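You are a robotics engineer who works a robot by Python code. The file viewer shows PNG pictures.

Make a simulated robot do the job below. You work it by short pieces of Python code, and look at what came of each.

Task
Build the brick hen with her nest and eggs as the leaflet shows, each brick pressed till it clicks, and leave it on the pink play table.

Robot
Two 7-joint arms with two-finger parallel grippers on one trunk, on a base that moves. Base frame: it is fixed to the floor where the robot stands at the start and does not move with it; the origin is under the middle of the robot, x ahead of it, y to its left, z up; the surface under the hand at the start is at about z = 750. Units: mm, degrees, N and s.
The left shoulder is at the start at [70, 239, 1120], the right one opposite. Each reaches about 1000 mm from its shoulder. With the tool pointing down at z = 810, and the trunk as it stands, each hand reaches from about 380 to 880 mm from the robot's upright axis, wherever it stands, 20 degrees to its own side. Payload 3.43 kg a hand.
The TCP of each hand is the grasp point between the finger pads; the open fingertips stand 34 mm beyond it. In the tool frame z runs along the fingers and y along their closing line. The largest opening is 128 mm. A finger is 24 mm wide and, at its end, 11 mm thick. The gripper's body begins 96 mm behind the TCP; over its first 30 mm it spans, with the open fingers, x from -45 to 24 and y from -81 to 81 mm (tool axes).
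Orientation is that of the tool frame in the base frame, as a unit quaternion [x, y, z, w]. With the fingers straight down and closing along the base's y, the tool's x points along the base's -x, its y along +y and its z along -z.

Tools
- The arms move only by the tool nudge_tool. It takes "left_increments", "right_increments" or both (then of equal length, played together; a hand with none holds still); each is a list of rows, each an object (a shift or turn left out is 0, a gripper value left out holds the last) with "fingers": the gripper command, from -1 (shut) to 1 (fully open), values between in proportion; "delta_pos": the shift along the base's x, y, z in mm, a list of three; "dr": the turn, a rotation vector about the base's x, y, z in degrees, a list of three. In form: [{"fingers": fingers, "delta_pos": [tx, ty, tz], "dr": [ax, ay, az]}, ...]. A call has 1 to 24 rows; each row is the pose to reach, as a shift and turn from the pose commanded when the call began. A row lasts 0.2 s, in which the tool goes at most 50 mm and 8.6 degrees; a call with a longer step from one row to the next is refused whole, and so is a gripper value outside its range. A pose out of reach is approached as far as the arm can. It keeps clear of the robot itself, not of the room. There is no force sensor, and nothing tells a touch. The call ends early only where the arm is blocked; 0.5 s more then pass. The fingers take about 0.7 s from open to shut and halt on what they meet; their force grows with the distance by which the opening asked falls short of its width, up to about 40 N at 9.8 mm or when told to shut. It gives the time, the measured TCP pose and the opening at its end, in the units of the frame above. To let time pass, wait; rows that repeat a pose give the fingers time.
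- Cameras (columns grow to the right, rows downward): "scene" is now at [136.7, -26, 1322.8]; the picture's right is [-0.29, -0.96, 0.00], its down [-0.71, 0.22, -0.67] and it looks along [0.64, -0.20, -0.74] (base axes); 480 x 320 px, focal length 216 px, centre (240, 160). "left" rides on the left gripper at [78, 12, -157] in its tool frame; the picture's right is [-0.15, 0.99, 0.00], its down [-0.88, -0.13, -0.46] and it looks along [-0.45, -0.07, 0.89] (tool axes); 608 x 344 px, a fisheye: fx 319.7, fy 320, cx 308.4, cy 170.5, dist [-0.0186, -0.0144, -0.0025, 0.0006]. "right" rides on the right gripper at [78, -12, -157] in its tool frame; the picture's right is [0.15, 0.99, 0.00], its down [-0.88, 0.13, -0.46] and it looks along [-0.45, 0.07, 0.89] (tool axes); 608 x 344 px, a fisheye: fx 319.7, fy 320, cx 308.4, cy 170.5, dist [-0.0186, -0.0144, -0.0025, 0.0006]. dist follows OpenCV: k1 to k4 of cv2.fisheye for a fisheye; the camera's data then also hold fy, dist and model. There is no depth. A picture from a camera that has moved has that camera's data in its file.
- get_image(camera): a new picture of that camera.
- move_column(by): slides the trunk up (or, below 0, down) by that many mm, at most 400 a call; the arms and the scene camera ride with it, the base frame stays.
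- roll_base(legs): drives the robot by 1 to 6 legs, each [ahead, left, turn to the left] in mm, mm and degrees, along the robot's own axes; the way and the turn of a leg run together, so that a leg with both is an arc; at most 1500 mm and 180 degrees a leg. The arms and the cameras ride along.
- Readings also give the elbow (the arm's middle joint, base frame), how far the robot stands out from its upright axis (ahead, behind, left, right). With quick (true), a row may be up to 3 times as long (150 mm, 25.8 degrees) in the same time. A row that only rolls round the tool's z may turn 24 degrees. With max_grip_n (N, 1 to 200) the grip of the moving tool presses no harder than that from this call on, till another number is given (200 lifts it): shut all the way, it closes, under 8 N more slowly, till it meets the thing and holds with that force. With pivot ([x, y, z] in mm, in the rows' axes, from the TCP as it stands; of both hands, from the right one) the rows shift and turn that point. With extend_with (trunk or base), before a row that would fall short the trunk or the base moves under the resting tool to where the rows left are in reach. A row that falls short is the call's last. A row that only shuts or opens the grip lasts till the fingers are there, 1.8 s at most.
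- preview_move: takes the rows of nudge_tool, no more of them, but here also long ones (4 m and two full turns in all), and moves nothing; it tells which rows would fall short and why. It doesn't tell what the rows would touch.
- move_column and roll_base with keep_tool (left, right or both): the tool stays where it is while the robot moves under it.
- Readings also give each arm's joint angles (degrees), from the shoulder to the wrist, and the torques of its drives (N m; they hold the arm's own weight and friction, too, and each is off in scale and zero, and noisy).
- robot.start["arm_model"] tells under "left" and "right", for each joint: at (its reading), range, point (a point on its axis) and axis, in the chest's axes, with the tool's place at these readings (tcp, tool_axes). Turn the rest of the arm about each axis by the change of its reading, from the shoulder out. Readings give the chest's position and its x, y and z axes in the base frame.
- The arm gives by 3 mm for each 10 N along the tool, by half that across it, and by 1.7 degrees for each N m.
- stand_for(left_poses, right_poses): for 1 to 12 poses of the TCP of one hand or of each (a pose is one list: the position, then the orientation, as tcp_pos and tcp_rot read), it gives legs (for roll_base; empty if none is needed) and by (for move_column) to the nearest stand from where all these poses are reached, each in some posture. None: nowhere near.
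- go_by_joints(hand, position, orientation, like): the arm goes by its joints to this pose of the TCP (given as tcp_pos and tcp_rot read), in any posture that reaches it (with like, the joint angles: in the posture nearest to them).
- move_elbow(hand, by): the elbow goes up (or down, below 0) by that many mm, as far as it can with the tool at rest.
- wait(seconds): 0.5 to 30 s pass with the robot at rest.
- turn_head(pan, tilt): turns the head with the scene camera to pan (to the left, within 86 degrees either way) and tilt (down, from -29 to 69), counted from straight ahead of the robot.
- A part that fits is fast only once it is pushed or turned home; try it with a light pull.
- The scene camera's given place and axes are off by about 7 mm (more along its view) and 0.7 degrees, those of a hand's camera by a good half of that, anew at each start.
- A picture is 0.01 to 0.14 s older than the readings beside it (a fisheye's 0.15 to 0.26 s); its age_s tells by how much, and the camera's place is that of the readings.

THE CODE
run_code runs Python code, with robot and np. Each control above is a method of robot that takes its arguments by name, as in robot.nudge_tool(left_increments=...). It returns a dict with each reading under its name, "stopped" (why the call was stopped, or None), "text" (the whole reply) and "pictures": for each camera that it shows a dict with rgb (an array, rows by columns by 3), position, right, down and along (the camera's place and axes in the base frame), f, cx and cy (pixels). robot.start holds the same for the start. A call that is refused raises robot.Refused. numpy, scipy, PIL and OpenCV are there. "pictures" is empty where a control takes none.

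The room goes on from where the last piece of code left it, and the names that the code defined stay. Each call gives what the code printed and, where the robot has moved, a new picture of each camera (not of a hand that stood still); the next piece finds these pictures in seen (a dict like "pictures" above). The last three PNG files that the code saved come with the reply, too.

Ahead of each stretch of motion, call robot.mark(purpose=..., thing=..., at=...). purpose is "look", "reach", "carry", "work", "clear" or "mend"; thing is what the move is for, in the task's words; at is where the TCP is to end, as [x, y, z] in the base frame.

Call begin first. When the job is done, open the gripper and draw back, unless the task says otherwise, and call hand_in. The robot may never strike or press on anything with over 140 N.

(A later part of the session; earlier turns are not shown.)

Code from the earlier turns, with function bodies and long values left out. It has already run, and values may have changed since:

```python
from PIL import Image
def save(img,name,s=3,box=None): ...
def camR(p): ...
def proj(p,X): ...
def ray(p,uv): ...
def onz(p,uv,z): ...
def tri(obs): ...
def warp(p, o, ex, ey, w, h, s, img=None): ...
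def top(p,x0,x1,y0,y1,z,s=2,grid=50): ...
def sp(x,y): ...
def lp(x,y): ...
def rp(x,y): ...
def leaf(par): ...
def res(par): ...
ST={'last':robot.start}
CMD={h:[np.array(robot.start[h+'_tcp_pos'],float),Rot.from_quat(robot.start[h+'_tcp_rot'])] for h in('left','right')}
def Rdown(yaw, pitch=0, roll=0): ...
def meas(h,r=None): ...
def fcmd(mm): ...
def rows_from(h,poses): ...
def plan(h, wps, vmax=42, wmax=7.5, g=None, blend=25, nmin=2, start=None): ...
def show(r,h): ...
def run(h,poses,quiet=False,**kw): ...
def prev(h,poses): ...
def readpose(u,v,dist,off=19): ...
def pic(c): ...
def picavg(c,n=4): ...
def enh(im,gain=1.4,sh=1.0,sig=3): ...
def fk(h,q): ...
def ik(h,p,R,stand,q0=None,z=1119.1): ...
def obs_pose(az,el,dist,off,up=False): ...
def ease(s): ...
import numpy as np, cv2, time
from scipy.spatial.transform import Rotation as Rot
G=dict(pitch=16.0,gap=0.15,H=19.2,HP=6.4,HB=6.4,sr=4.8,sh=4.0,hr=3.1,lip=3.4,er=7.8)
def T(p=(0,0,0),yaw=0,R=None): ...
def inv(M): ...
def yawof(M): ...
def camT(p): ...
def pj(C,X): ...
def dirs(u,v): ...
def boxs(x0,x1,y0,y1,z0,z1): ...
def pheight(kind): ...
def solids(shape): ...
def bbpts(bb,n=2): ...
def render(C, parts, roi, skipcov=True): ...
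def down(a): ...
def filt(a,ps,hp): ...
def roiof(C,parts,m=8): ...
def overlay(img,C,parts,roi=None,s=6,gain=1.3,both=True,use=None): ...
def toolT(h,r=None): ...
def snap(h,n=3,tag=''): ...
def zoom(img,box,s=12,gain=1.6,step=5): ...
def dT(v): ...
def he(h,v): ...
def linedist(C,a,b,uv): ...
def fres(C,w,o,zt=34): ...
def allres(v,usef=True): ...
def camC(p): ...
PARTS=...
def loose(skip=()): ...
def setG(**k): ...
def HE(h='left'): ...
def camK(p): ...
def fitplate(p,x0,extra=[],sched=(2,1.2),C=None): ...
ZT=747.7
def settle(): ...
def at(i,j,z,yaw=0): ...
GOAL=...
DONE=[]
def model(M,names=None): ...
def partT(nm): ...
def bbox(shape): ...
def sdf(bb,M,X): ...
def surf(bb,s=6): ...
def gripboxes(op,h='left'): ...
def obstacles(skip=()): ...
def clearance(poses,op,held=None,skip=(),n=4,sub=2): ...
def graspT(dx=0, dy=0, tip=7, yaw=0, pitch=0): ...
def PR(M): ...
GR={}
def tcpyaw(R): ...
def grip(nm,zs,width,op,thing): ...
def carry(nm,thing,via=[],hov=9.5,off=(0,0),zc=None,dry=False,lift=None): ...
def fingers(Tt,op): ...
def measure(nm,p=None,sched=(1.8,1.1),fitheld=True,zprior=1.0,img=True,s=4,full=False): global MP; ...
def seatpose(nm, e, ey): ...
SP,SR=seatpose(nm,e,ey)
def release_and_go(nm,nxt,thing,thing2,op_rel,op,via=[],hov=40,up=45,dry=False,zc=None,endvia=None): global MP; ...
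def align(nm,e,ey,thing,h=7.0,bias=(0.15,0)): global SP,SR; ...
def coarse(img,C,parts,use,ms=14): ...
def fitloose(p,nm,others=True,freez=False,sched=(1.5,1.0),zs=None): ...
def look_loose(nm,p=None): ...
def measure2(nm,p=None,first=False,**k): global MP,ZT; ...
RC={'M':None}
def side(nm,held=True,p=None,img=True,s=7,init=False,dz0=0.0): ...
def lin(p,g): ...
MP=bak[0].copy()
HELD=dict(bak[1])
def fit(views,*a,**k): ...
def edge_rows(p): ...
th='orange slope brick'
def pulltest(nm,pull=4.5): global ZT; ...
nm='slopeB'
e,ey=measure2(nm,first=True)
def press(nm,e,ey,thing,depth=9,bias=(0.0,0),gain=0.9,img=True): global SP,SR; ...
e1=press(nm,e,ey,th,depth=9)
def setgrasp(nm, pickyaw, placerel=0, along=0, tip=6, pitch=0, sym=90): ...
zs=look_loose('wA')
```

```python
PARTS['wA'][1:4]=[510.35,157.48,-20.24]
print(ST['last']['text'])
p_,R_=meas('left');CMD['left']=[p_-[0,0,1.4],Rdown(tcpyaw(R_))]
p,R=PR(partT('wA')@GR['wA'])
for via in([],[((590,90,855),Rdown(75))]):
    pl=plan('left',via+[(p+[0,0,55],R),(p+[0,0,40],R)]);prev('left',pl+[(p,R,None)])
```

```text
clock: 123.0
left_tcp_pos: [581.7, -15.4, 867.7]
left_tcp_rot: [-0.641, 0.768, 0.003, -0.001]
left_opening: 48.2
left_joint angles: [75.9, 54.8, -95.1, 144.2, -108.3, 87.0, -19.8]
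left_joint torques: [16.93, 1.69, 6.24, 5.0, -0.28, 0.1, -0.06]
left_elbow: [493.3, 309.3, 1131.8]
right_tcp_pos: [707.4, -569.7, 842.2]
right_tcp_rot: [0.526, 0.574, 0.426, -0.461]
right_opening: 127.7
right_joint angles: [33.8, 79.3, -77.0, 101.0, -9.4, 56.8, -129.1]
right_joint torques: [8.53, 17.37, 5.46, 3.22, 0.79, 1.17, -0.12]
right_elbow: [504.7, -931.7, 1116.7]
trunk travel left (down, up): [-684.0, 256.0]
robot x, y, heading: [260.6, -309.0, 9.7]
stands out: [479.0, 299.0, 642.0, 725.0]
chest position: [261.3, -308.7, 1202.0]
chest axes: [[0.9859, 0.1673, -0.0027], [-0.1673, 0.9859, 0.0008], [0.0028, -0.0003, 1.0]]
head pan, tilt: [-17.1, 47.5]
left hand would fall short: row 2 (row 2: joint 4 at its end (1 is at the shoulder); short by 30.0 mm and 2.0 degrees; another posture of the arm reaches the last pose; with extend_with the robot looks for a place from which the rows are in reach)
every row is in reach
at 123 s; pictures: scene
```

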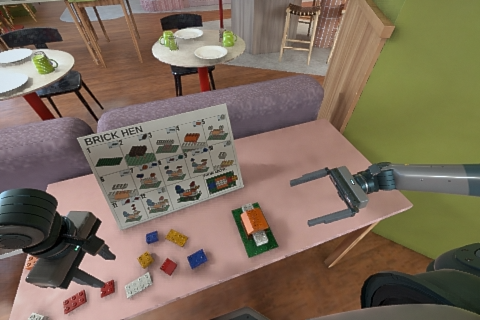

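```python
def run(h,poses,quiet=False,check=True,**kw):
    r=None
    for i in range(0,len(poses),24):
        ch=poses[i:i+24]
        if check and np.linalg.norm(ch[-1][0]-CMD[h][0])>25:
            t=robot.preview_move(**{h+'_increments':rows_from(h,ch)})['text']
            if 'every row is in reach' not in t: raise RuntimeError(t)
        r=robot.nudge_tool(**{h+'_increments':rows_from(h,ch)},**kw); ST['last']=r
        CMD[h]=[ch[-1][0].copy(),ch[-1][1]]
        d=meas(h,r)[0]-CMD[h][0]
        if r['stopped'] or np.linalg.norm(d[:2])>8 or abs(d[2])>25:
            print(r['text']); show(r,h); CMD[h]=list(meas(h,r)); raise RuntimeError('call ended off its aim')
    if not quiet: show(r,h)
    return r
pl=plan('left',[((592,90,855),Rdown(75)),(p+[0,0,55],R),(p+[0,0,40],R)])
print(clearance(pl,48))
robot.mark(purpose='reach',thing='white 2x2 brick',at=[float(v) for v in p])
run('left',pl);settle();show(ST['last'],'left');print(ST['last']['left_joint angles'])
zs=look_loose('wA')
```

```text
[('wA', (23.7, 6)), ('red23', (41.1, 6)), ('red22', (68.1, 1)), ('spare', (73.1, 0))]
left t 124.9 pos [511.  158.3 826.7] err [ 1.17  2.23 -1.  ] rot err [0.28 0.2  0.04] open 48.2 stopped None
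left t 125.4 pos [510.5 158.3 826.8] err [ 0.67  2.23 -0.9 ] rot err [0.35 0.1  0.13] open 48.2 stopped None
[69.5, 86.3, -98.9, 138.9, -113.9, 72.5, -63.3]
wA coarse [-1.48 -4.29] 0.8 fit [509.15 154.04 747.41 -19.66] shift [-1.2  -3.44 -0.29  0.58] [0.08 0.14 0.43 0.2 ] 0.77
table here in command frame 748.9 (reading says 750.0 ) pose [508.92 153.6  -19.66]
at 125 s; pictures: scene, left, o.png
```

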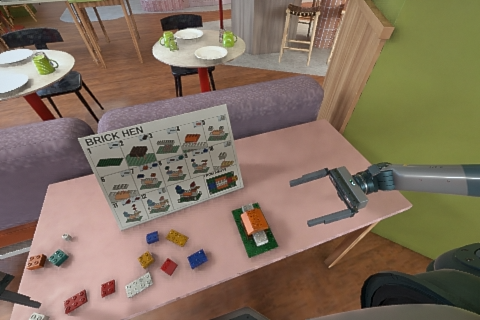

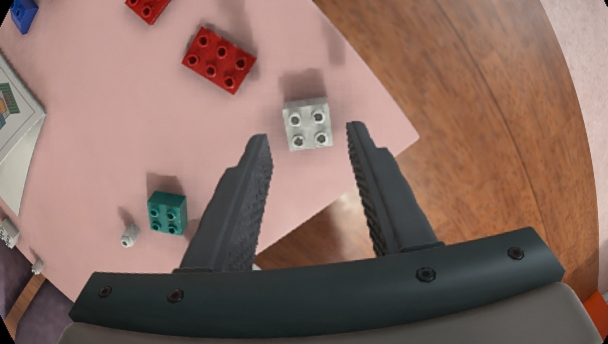

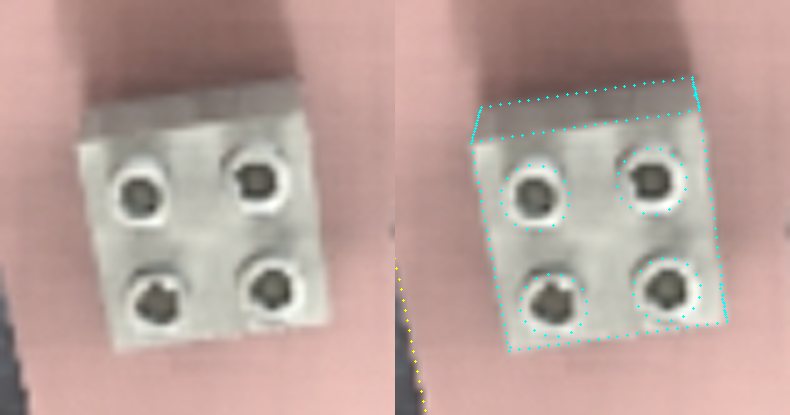

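```python
nm='wA';th='white 2x2 brick'
grip(nm,zs,32,46,th)
carry(nm,th,via=[((610,100,865),Rdown(60)),((640,-80,875),Rdown(42))],hov=9,off=(-4,0),zc=885,lift=[515,152,845])
e,ey=measure2(nm,first=True)
```

```text
left t 127.2 pos [508.6 153.2 792. ] err [0.19 1.01 3.14] rot err [ 0.19  0.13 -0.04] open 30.3 stopped None
20 rows; clear [('MslopeB', (4.3, 16)), ('MslopeA', (4.3, 16)), ('Mw28', (14.5, 16)), ('MbrownA', (34.0, 16))]
left t 131.7 pos [ 629.3 -412.8  853. ] err [ 2.14 -2.71 11.5 ] rot err [ 0.19 -0.67 -0.03] open 30.4 stopped None
coarse model [-3.18  2.33] 0.8 held [1.94 0.17] 0.6
model moved [ 0.92 -0.1  -0.45  0.09] expl 0.64 at [ 677.07 -395.82  736.85] 12.86
held moved [-0.1  -0.19 -0.71  0.2   0.   -0.  ] sd [0.14 0.19 0.48 0.2 ] expl 0.56; in tool [-3.24 -0.16 40.71]
ERROR along,across,height [-0.6  -2.97 19.15] yaw 0.10
at 132 s; pictures: scene, left, o.png
```

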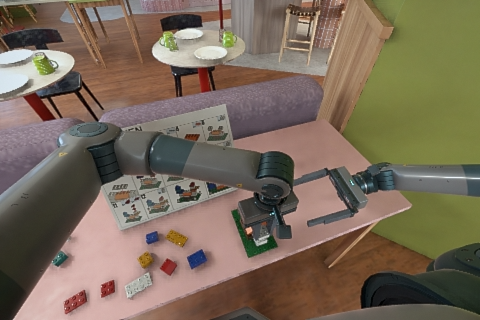

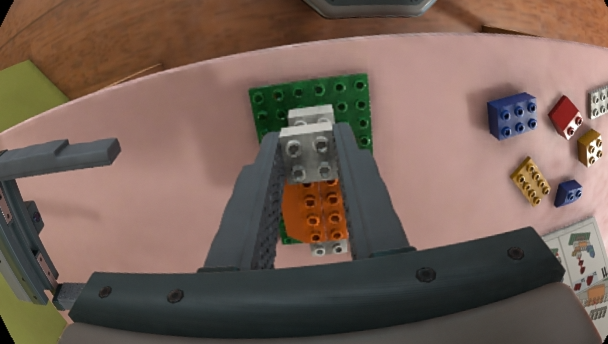

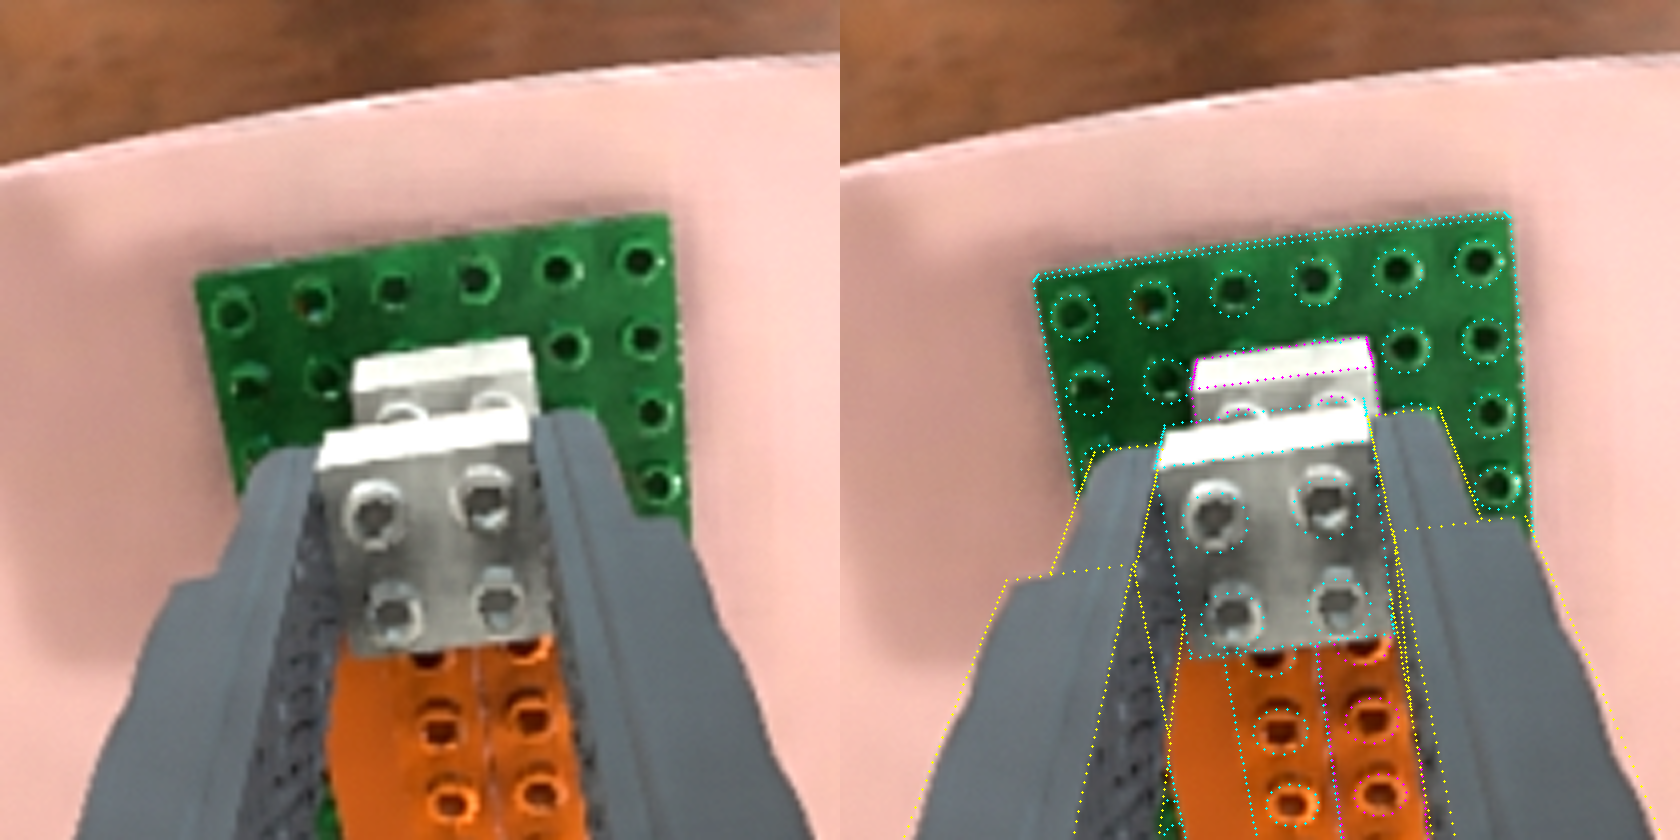

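```python
p0,R0_=CMD['left'];ax=MP[:3,0];ay=MP[:3,1]
robot.mark(purpose='mend',thing=th,at=[float(v) for v in p0+[0,0,13]-3*ax])
run('left',[(p0+[0,0,7],R0_,None),(p0+[0,0,13],R0_,None),(p0+[0,0,14]-3*ax+1.5*ay,R0_,None)]);settle();show(ST['last'],'left');print(ST['last']['left_joint angles'],ST['last']['left_elbow'])
def measure(nm,p=None,sched=(1.8,1.1),fitheld=True,zprior=1.0,img=True,s=4,full=False):
    global MP
    p=p or snap('left',3,nm+' measure'); Tt=p['cmd'];C=camK(p);sh=PARTS[nm][0];fg=fingers(Tt,p['op']+1.2)
    Mh=Tt@HELD.get(nm,inv(GR[nm]));M0=MP.copy();M0[2,3]=ZT;n=len(DONE)+1
    Vm=dict(img=p['rgb'],scene=lambda x:(C,model(M0@T(x[:3],x[3]))+[(sh,Mh)]+fg),use=list(range(n)),fm=3)
    xm,sdm,im=fit([Vm],np.zeros(4),[.25,.25,.5,.2],iters=4,sched=sched); Mm=M0@T(xm[:3],xm[3])
    msg=''
    if fitheld:
        Mh0=Mh;c=Mh0[:3,3]+[0,0,pheight(sh[0])];yy=tcpyaw(Rot.from_matrix(Tt[:3,:3]));F=T(c,yy)
        hp=lambda x:F@dT([x[0],x[1],x[2],0,x[4],x[3]])@inv(F)@Mh0
        Vh=dict(img=p['rgb'],scene=lambda x:(C,model(Mm)+[(sh,hp(x))]+fg),use=[n],fm=1)
        xh,sdh,ih=fit([Vh],np.zeros(5),[.25,.25,.5,.5,1.0],iters=5,sched=sched,prior=[5,5,zprior,.01 if sh[0]=='egg' else .3,5 if full else .01]); Mh=hp(xh);HELD[nm]=inv(Tt)@Mh
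        msg='held moved %s sd %s expl %.2f; in tool %s'%(xh,sdh,ih[0]['expl'],HELD[nm][:3,3])
    E=inv(Mm)@Mh; e=E[:3,3]-GOAL[nm][:3,3]; ey=(yawof(E)-yawof(GOAL[nm])+180)%360-180
    print('model moved',xm,'expl %.2f'%im[0]['expl'],'at',Mm[:3,3],round(yawof(Mm),2));print(msg);print('ERROR along,across,height',e,'yaw %.2f'%ey,'lean',np.degrees(E[:2,2]))
    MP=Mm
    if img:
        parts=model(Mm)+[(sh,Mh)]+fg
        Image.fromarray(overlay(p['rgb'],C,parts,s=s+1,roi=[225,45,395,215],gain=1.2)).save('o.png')
    return e,ey
e,ey=measure2(nm,first=True,full=True)
Rr=snap('right',3);Image.fromarray(overlay(Rr['rgb'],RC['C'],model(T([MP[0,3],MP[1,3],ZT],yawof(MP)))+[(PARTS[nm][0],T([0,0,ZT-MP[2,3]])@T(CMD['left'][0],R=CMD['left'][1])@HELD[nm])],s=8,roi=[215,50,325,150])).save('o2.png')
```

```text
left t 133.2 pos [ 625.9 -409.1  855.4] err [ 2.   0.2 -0.1] rot err [-0.01  0.11  0.09] open 30.3 stopped None
left t 133.7 pos [ 625.7 -409.   855.8] err [1.8 0.3 0.3] rot err [0.1  0.13 0.09] open 30.3 stopped None
[77.5, -7.8, -97.9, 110.6, -104.0, 88.7, -57.3] [705.7, -80.9, 1112.6]
coarse model [ 1.15 -1.67] 0.83 held [0.65 0.06] 0.62
model moved [-0.02 -0.08 -0.56 -0.11] expl 0.74 at [ 678.22 -397.58  747.44] 12.75
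held moved [-0.07 -0.08 -0.97  0.16 -3.56] sd [0.15 0.09 0.39 0.17 0.25] expl 0.76; in tool [-5.01 -0.33 41.64]
ERROR along,across,height [-2.55  0.24 21.62] yaw 0.38 lean [-3.56 -0.01]
at 134 s; pictures: scene, left, o.png, o2.png
```

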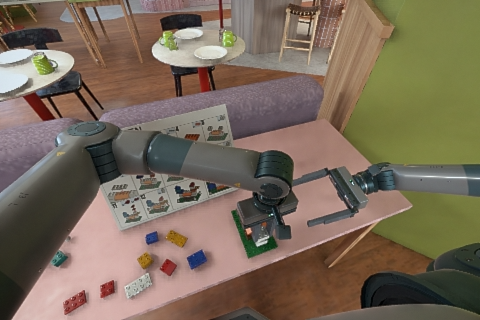

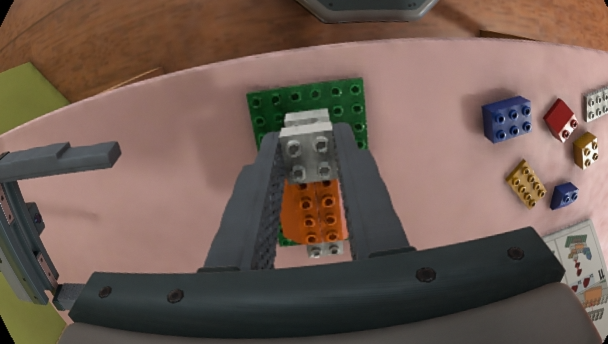

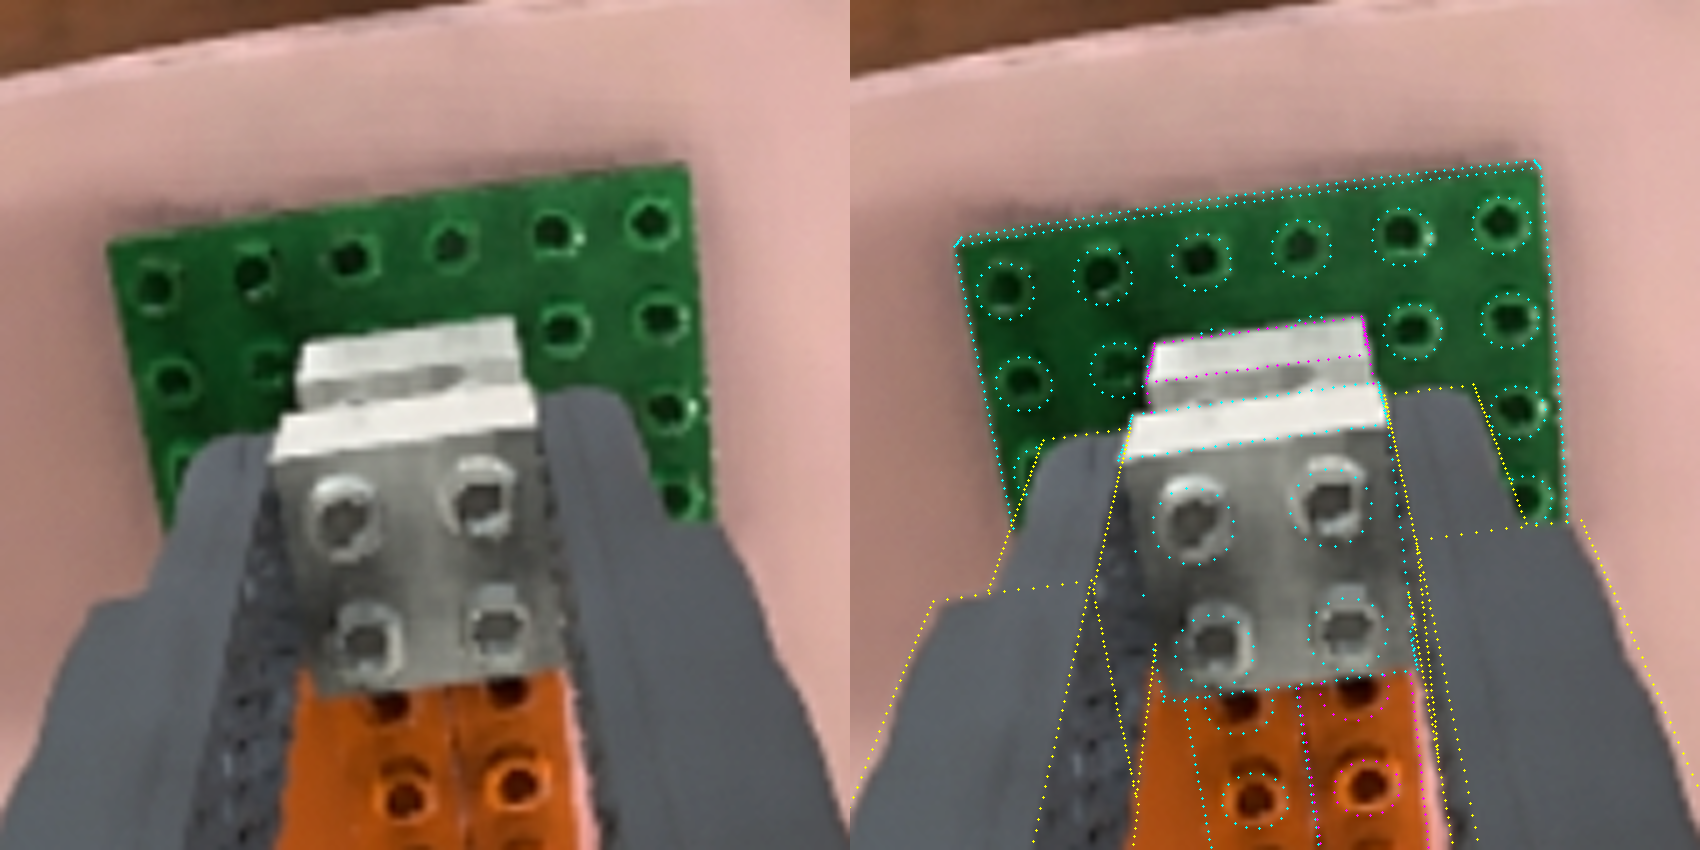

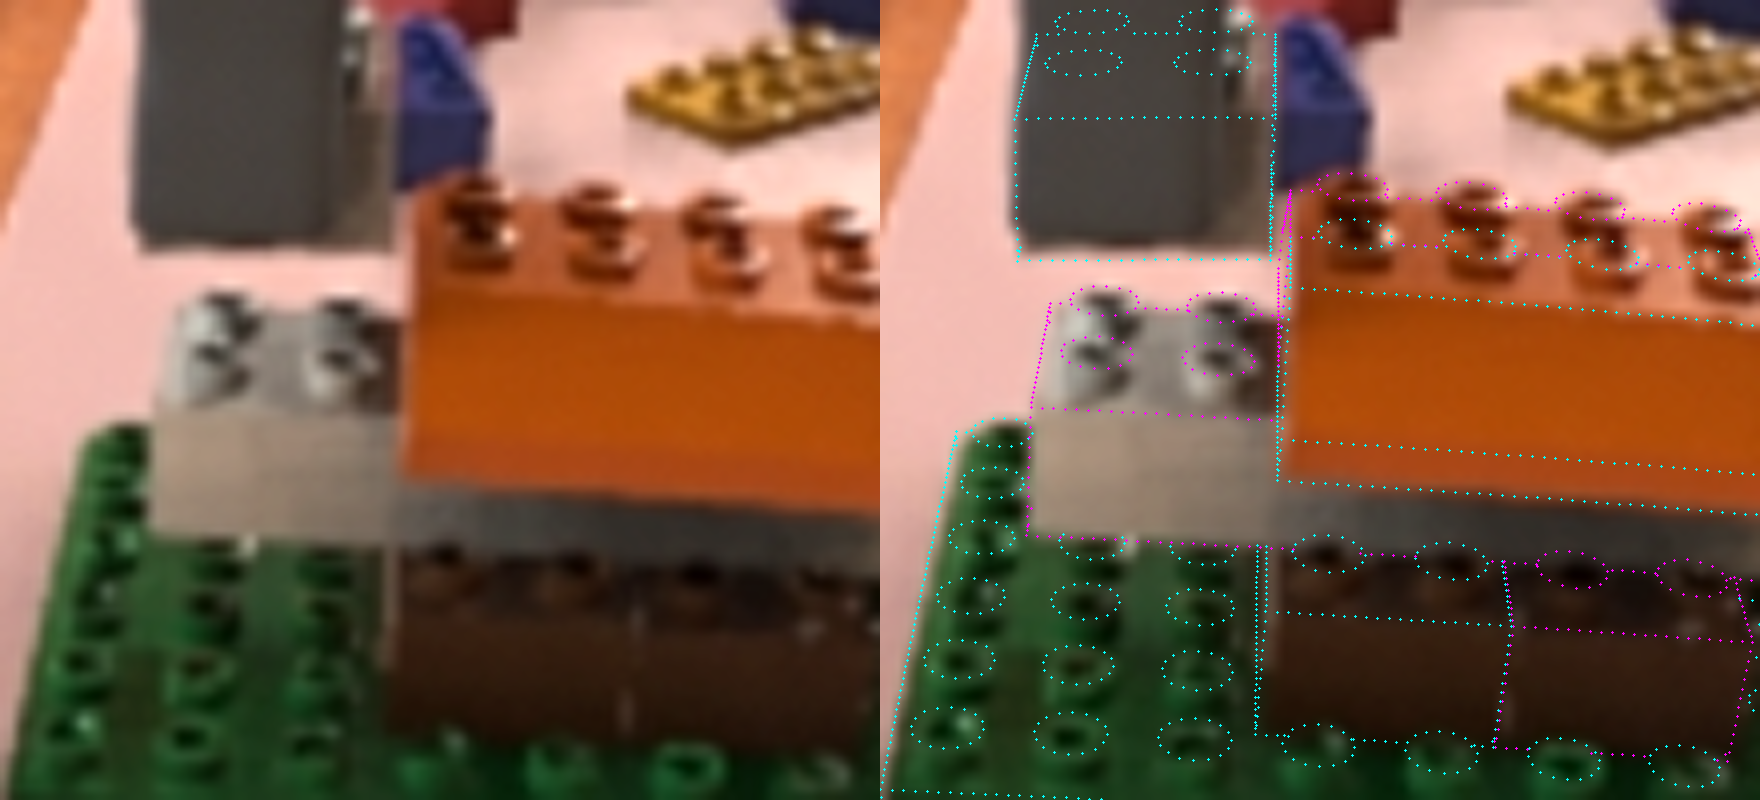

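```python
def seatfull(nm,off=(0,0)):
    return PR(MP@T([off[0],off[1],0])@GOAL[nm]@inv(HELD[nm]))
def seatpose(nm,e,ey):
    # e, ey: the part of the measured error to be taken out; the lean is always taken out
    Tt=T(CMD['left'][0],R=CMD['left'][1]);E=inv(MP)@Tt@HELD[nm];e0=E[:3,3]-GOAL[nm][:3,3]
    return seatfull(nm,(e0-e)[:2])
p1,R1_=seatfull(nm,(-2.2,0))
robot.mark(purpose='carry',thing=th,at=[float(v) for v in p1])
run('left',[(p1+[0,0,d],R1_,None) for d in(22,20,14,9)]);settle();show(ST['last'],'left')
e,ey=measure2(nm,full=True,zprior=.5)
```

```text
left t 135.1 pos [ 628.2 -409.   844.8] err [ 1.37 -0.14  1.69] rot err [ 0.38  0.05 -0.12] open 30.3 stopped None
left t 135.6 pos [ 628.7 -409.2  843.4] err [ 1.87 -0.34  0.29] rot err [ 0.27  0.04 -0.23] open 30.3 stopped None
model moved [-0.21 -0.44 -0.18  0.38] expl 0.80 at [ 678.11 -398.05  747.84] 13.14
held moved [-0.03  0.01  0.02  0.03  0.16] sd [0.11 0.08 0.32 0.17 0.36] expl 0.76; in tool [-4.93 -0.32 41.62]
ERROR along,across,height [-2.07  0.78  8.63] yaw -0.35 lean [ 0.16 -0.  ]
at 136 s; pictures: scene, left, o.png
```

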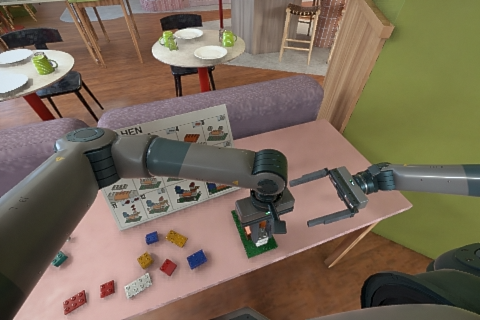

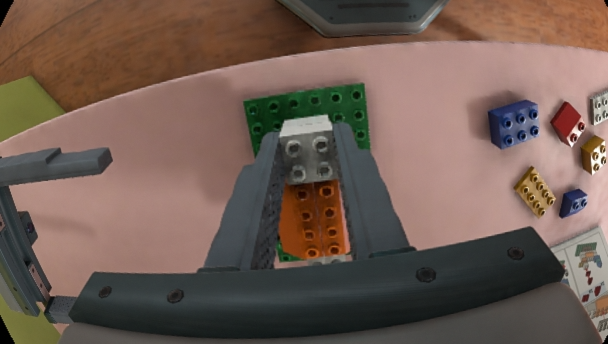

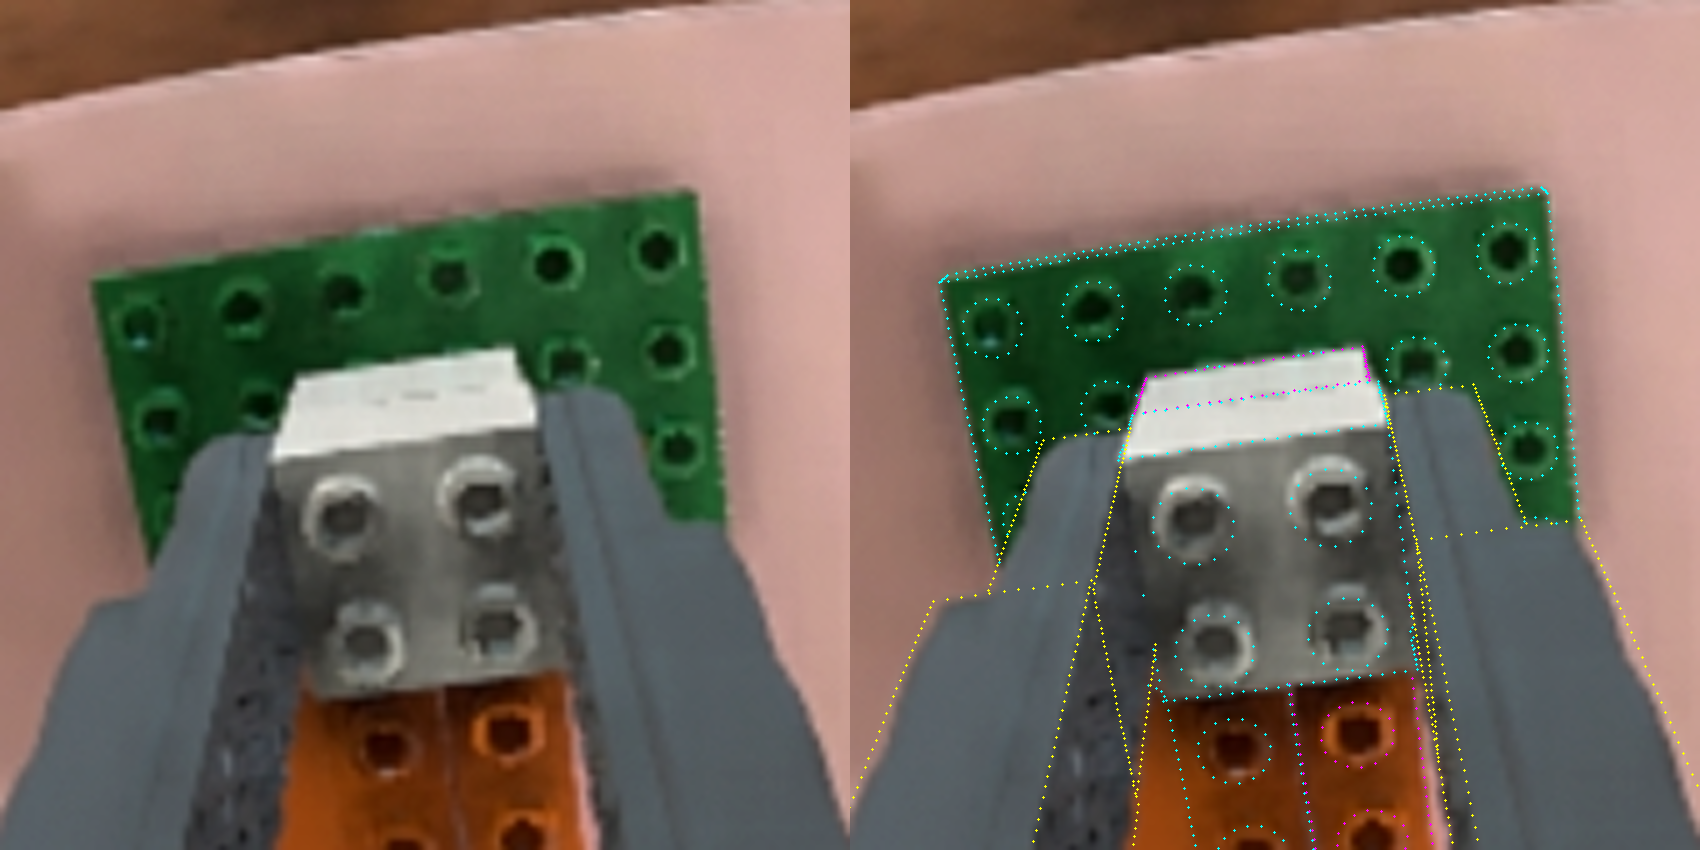

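```python
e1=press(nm,e,ey,th,depth=8)
if abs(e1[0][2])<1.2: e2,rise=pulltest(nm,4)
```

```text
left t 138.1 pos [ 629.  -410.7  839.2] err [ 0.28 -1.54 12.72] rot err [ 0.26  0.08 -0.  ] open 30.3 stopped None
model moved [ 0.64  0.67  0.23 -0.21] expl 0.78 at [ 678.59 -397.25  735.81] 12.93
held moved [ 0.03 -0.02 -0.1   0.09 -0.  ] sd [0.11 0.09 0.3  0.17 0.01] expl 0.76; in tool [-4.96 -0.34 41.72]
ERROR along,across,height [-0.8  -0.8   3.92] yaw 0.30 lean [-0.  0.]
at 138 s; pictures: scene, left, o.png
```

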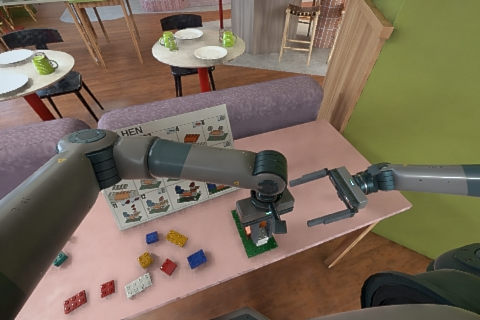

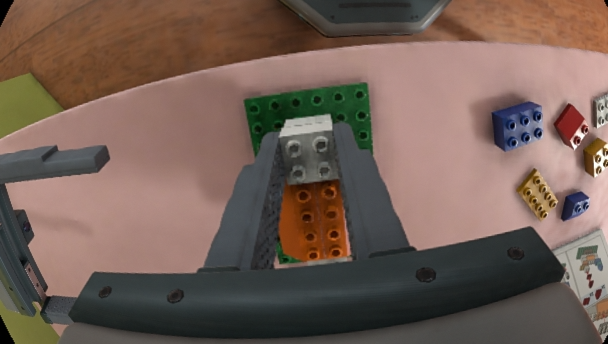

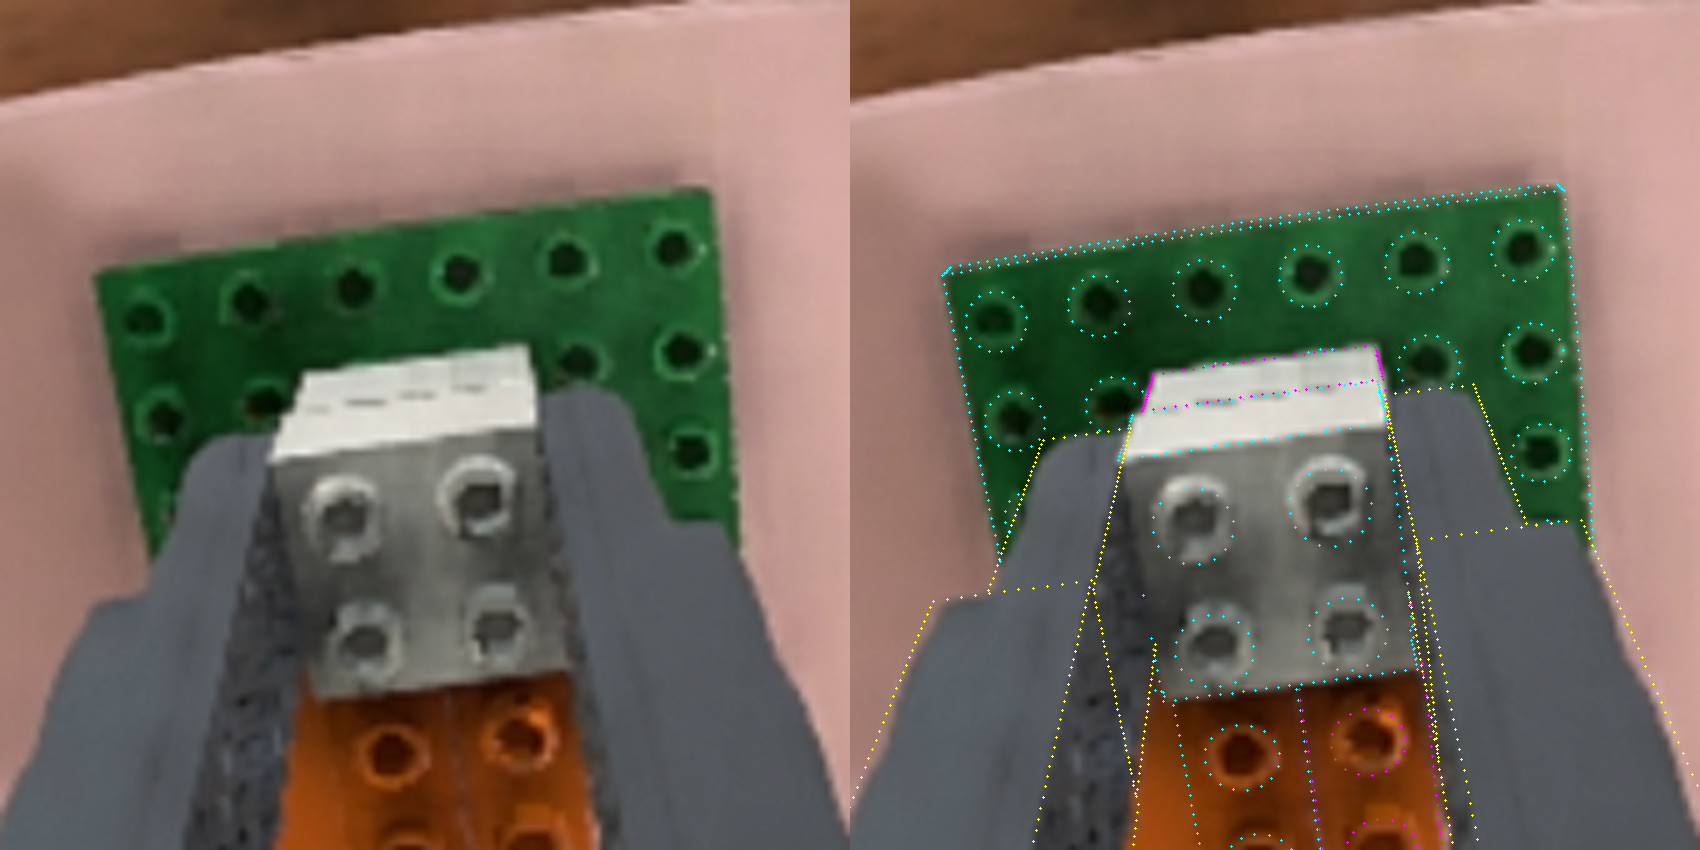

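```python
SP=SP+0.5*MP[:3,0]+0.5*MP[:3,1]
robot.mark(purpose='mend',thing=th,at=[float(v) for v in SP])
run('left',[(SP-0.5*MP[:3,0]-0.5*MP[:3,1]+[0,0,0],SR,None),(SP+[0,0,6],SR,None),(SP+[0,0,7.5],SR,None),(SP+[0,0,6],SR,None)]);settle();show(ST['last'],'left')
e,ey=measure2(nm,full=True,zprior=.5,img=False)
```

```text
left t 139.5 pos [ 630.5 -407.3  842.2] err [1.41 1.26 1.72] rot err [ 0.25  0.2  -0.  ] open 30.3 stopped None
left t 140.0 pos [ 630.5 -407.4  842. ] err [1.41 1.16 1.52] rot err [0.37 0.21 0.11] open 30.3 stopped None
model moved [-0.31 -0.6  -0.13  0.17] expl 0.83 at [ 678.42 -397.9   746.65] 13.1
held moved [-0.03  0.07  0.18 -0.01 -0.06] sd [0.1  0.09 0.29 0.15 0.19] expl 0.83; in tool [-4.94 -0.26 41.55]
ERROR along,across,height [0.   0.51 7.27] yaw 0.12 lean [-0.06  0.  ]
at 140 s; pictures: scene, left
```

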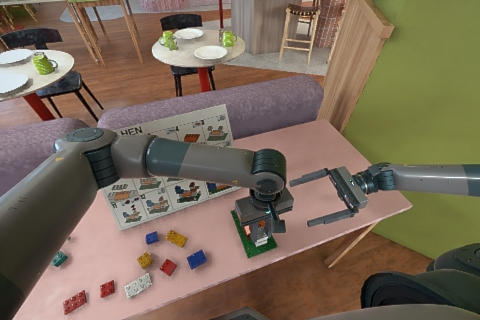

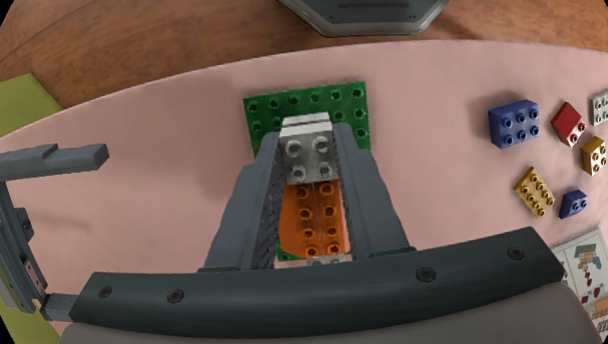

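```python
def enter(nm,e,ey,thing,gain=0.6,d_end=1.2,img=False):
    global SP,SR
    ee=e.copy();l=np.abs(ee[:2]);ee[:2]=np.sign(ee[:2])*np.maximum(l*gain,l-0.25)
    SP,SR=seatpose(nm,ee,ey)
    robot.mark(purpose='work',thing=thing,at=[float(v) for v in SP])
    h=max(e[2],6.3)
    ds=list(np.linspace(h,5.8,(2 if h<8 else 3)+(l.max()>1.5))[1:])+[4.6,3.0,d_end]
    run('left',[(SP+[0,0,d],SR,None) for d in ds],quiet=True);settle();show(ST['last'],'left')
    return measure2(nm,zprior=.3,sched=(1.5,),img=img)
def push(nm,depth=8,img=True):
    run('left',[(SP+[0,0,d],SR,None) for d in np.linspace(1,-depth,int(np.ceil((depth+1)/3))+1)[1:]],quiet=True);settle();show(ST['last'],'left')
    return measure2(nm,zprior=.3,sched=(1.5,),img=img)
ea,eya=enter(nm,e,ey,th)
```

```text
left t 141.4 pos [ 630.1 -408.8  837.2] err [0.9  0.05 2.78] rot err [0.39 0.04 0.11] open 30.3 stopped None
model moved [ 0.11  0.31 -0.56  0.09] expl 0.77 at [ 678.45 -397.57  744.95] 13.18
held moved [ 0.01 -0.04 -0.06  0.17 -0.  ] sd [0.09 0.09 0.23 0.16 0.01] expl 0.75; in tool [-4.96 -0.3  41.61]
ERROR along,across,height [-0.09 -0.07  2.83] yaw 0.08 lean [-0.  0.]
at 141 s; pictures: scene, left
```

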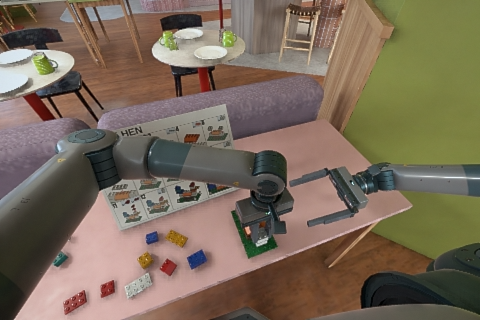

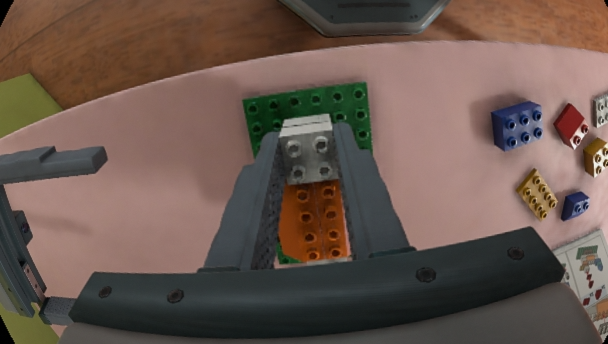

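```python
e1=push(nm,8)
if ea[2]-e1[0][2]>1.8: e2,rise=pulltest(nm,4)
```

```text
left t 142.7 pos [ 630.5 -408.8  834.5] err [1.3  0.05 9.28] rot err [0.14 0.12 0.01] open 30.3 stopped None
model moved [ 0.03  0.11 -0.42  0.01] expl 0.77 at [ 678.46 -397.46  738.59] 13.2
held moved [-0.06 -0.01  0.14 -0.07  0.  ] sd [0.09 0.08 0.24 0.16 0.01] expl 0.79; in tool [-4.89 -0.31 41.47]
ERROR along,across,height [-0.19 -0.17  0.13] yaw -0.00 lean [-0.  0.]
PULL: plate edge rose by px [2.68 2.69]
model moved [ 0.07 -0.02  1.03  0.01] expl 0.76 at [ 678.53 -397.46  750.54] 13.21

ERROR along,across,height [-0.26 -0.15  0.18] yaw -0.01 lean [-0.  0.]
at 144 s; pictures: scene, o.png
```

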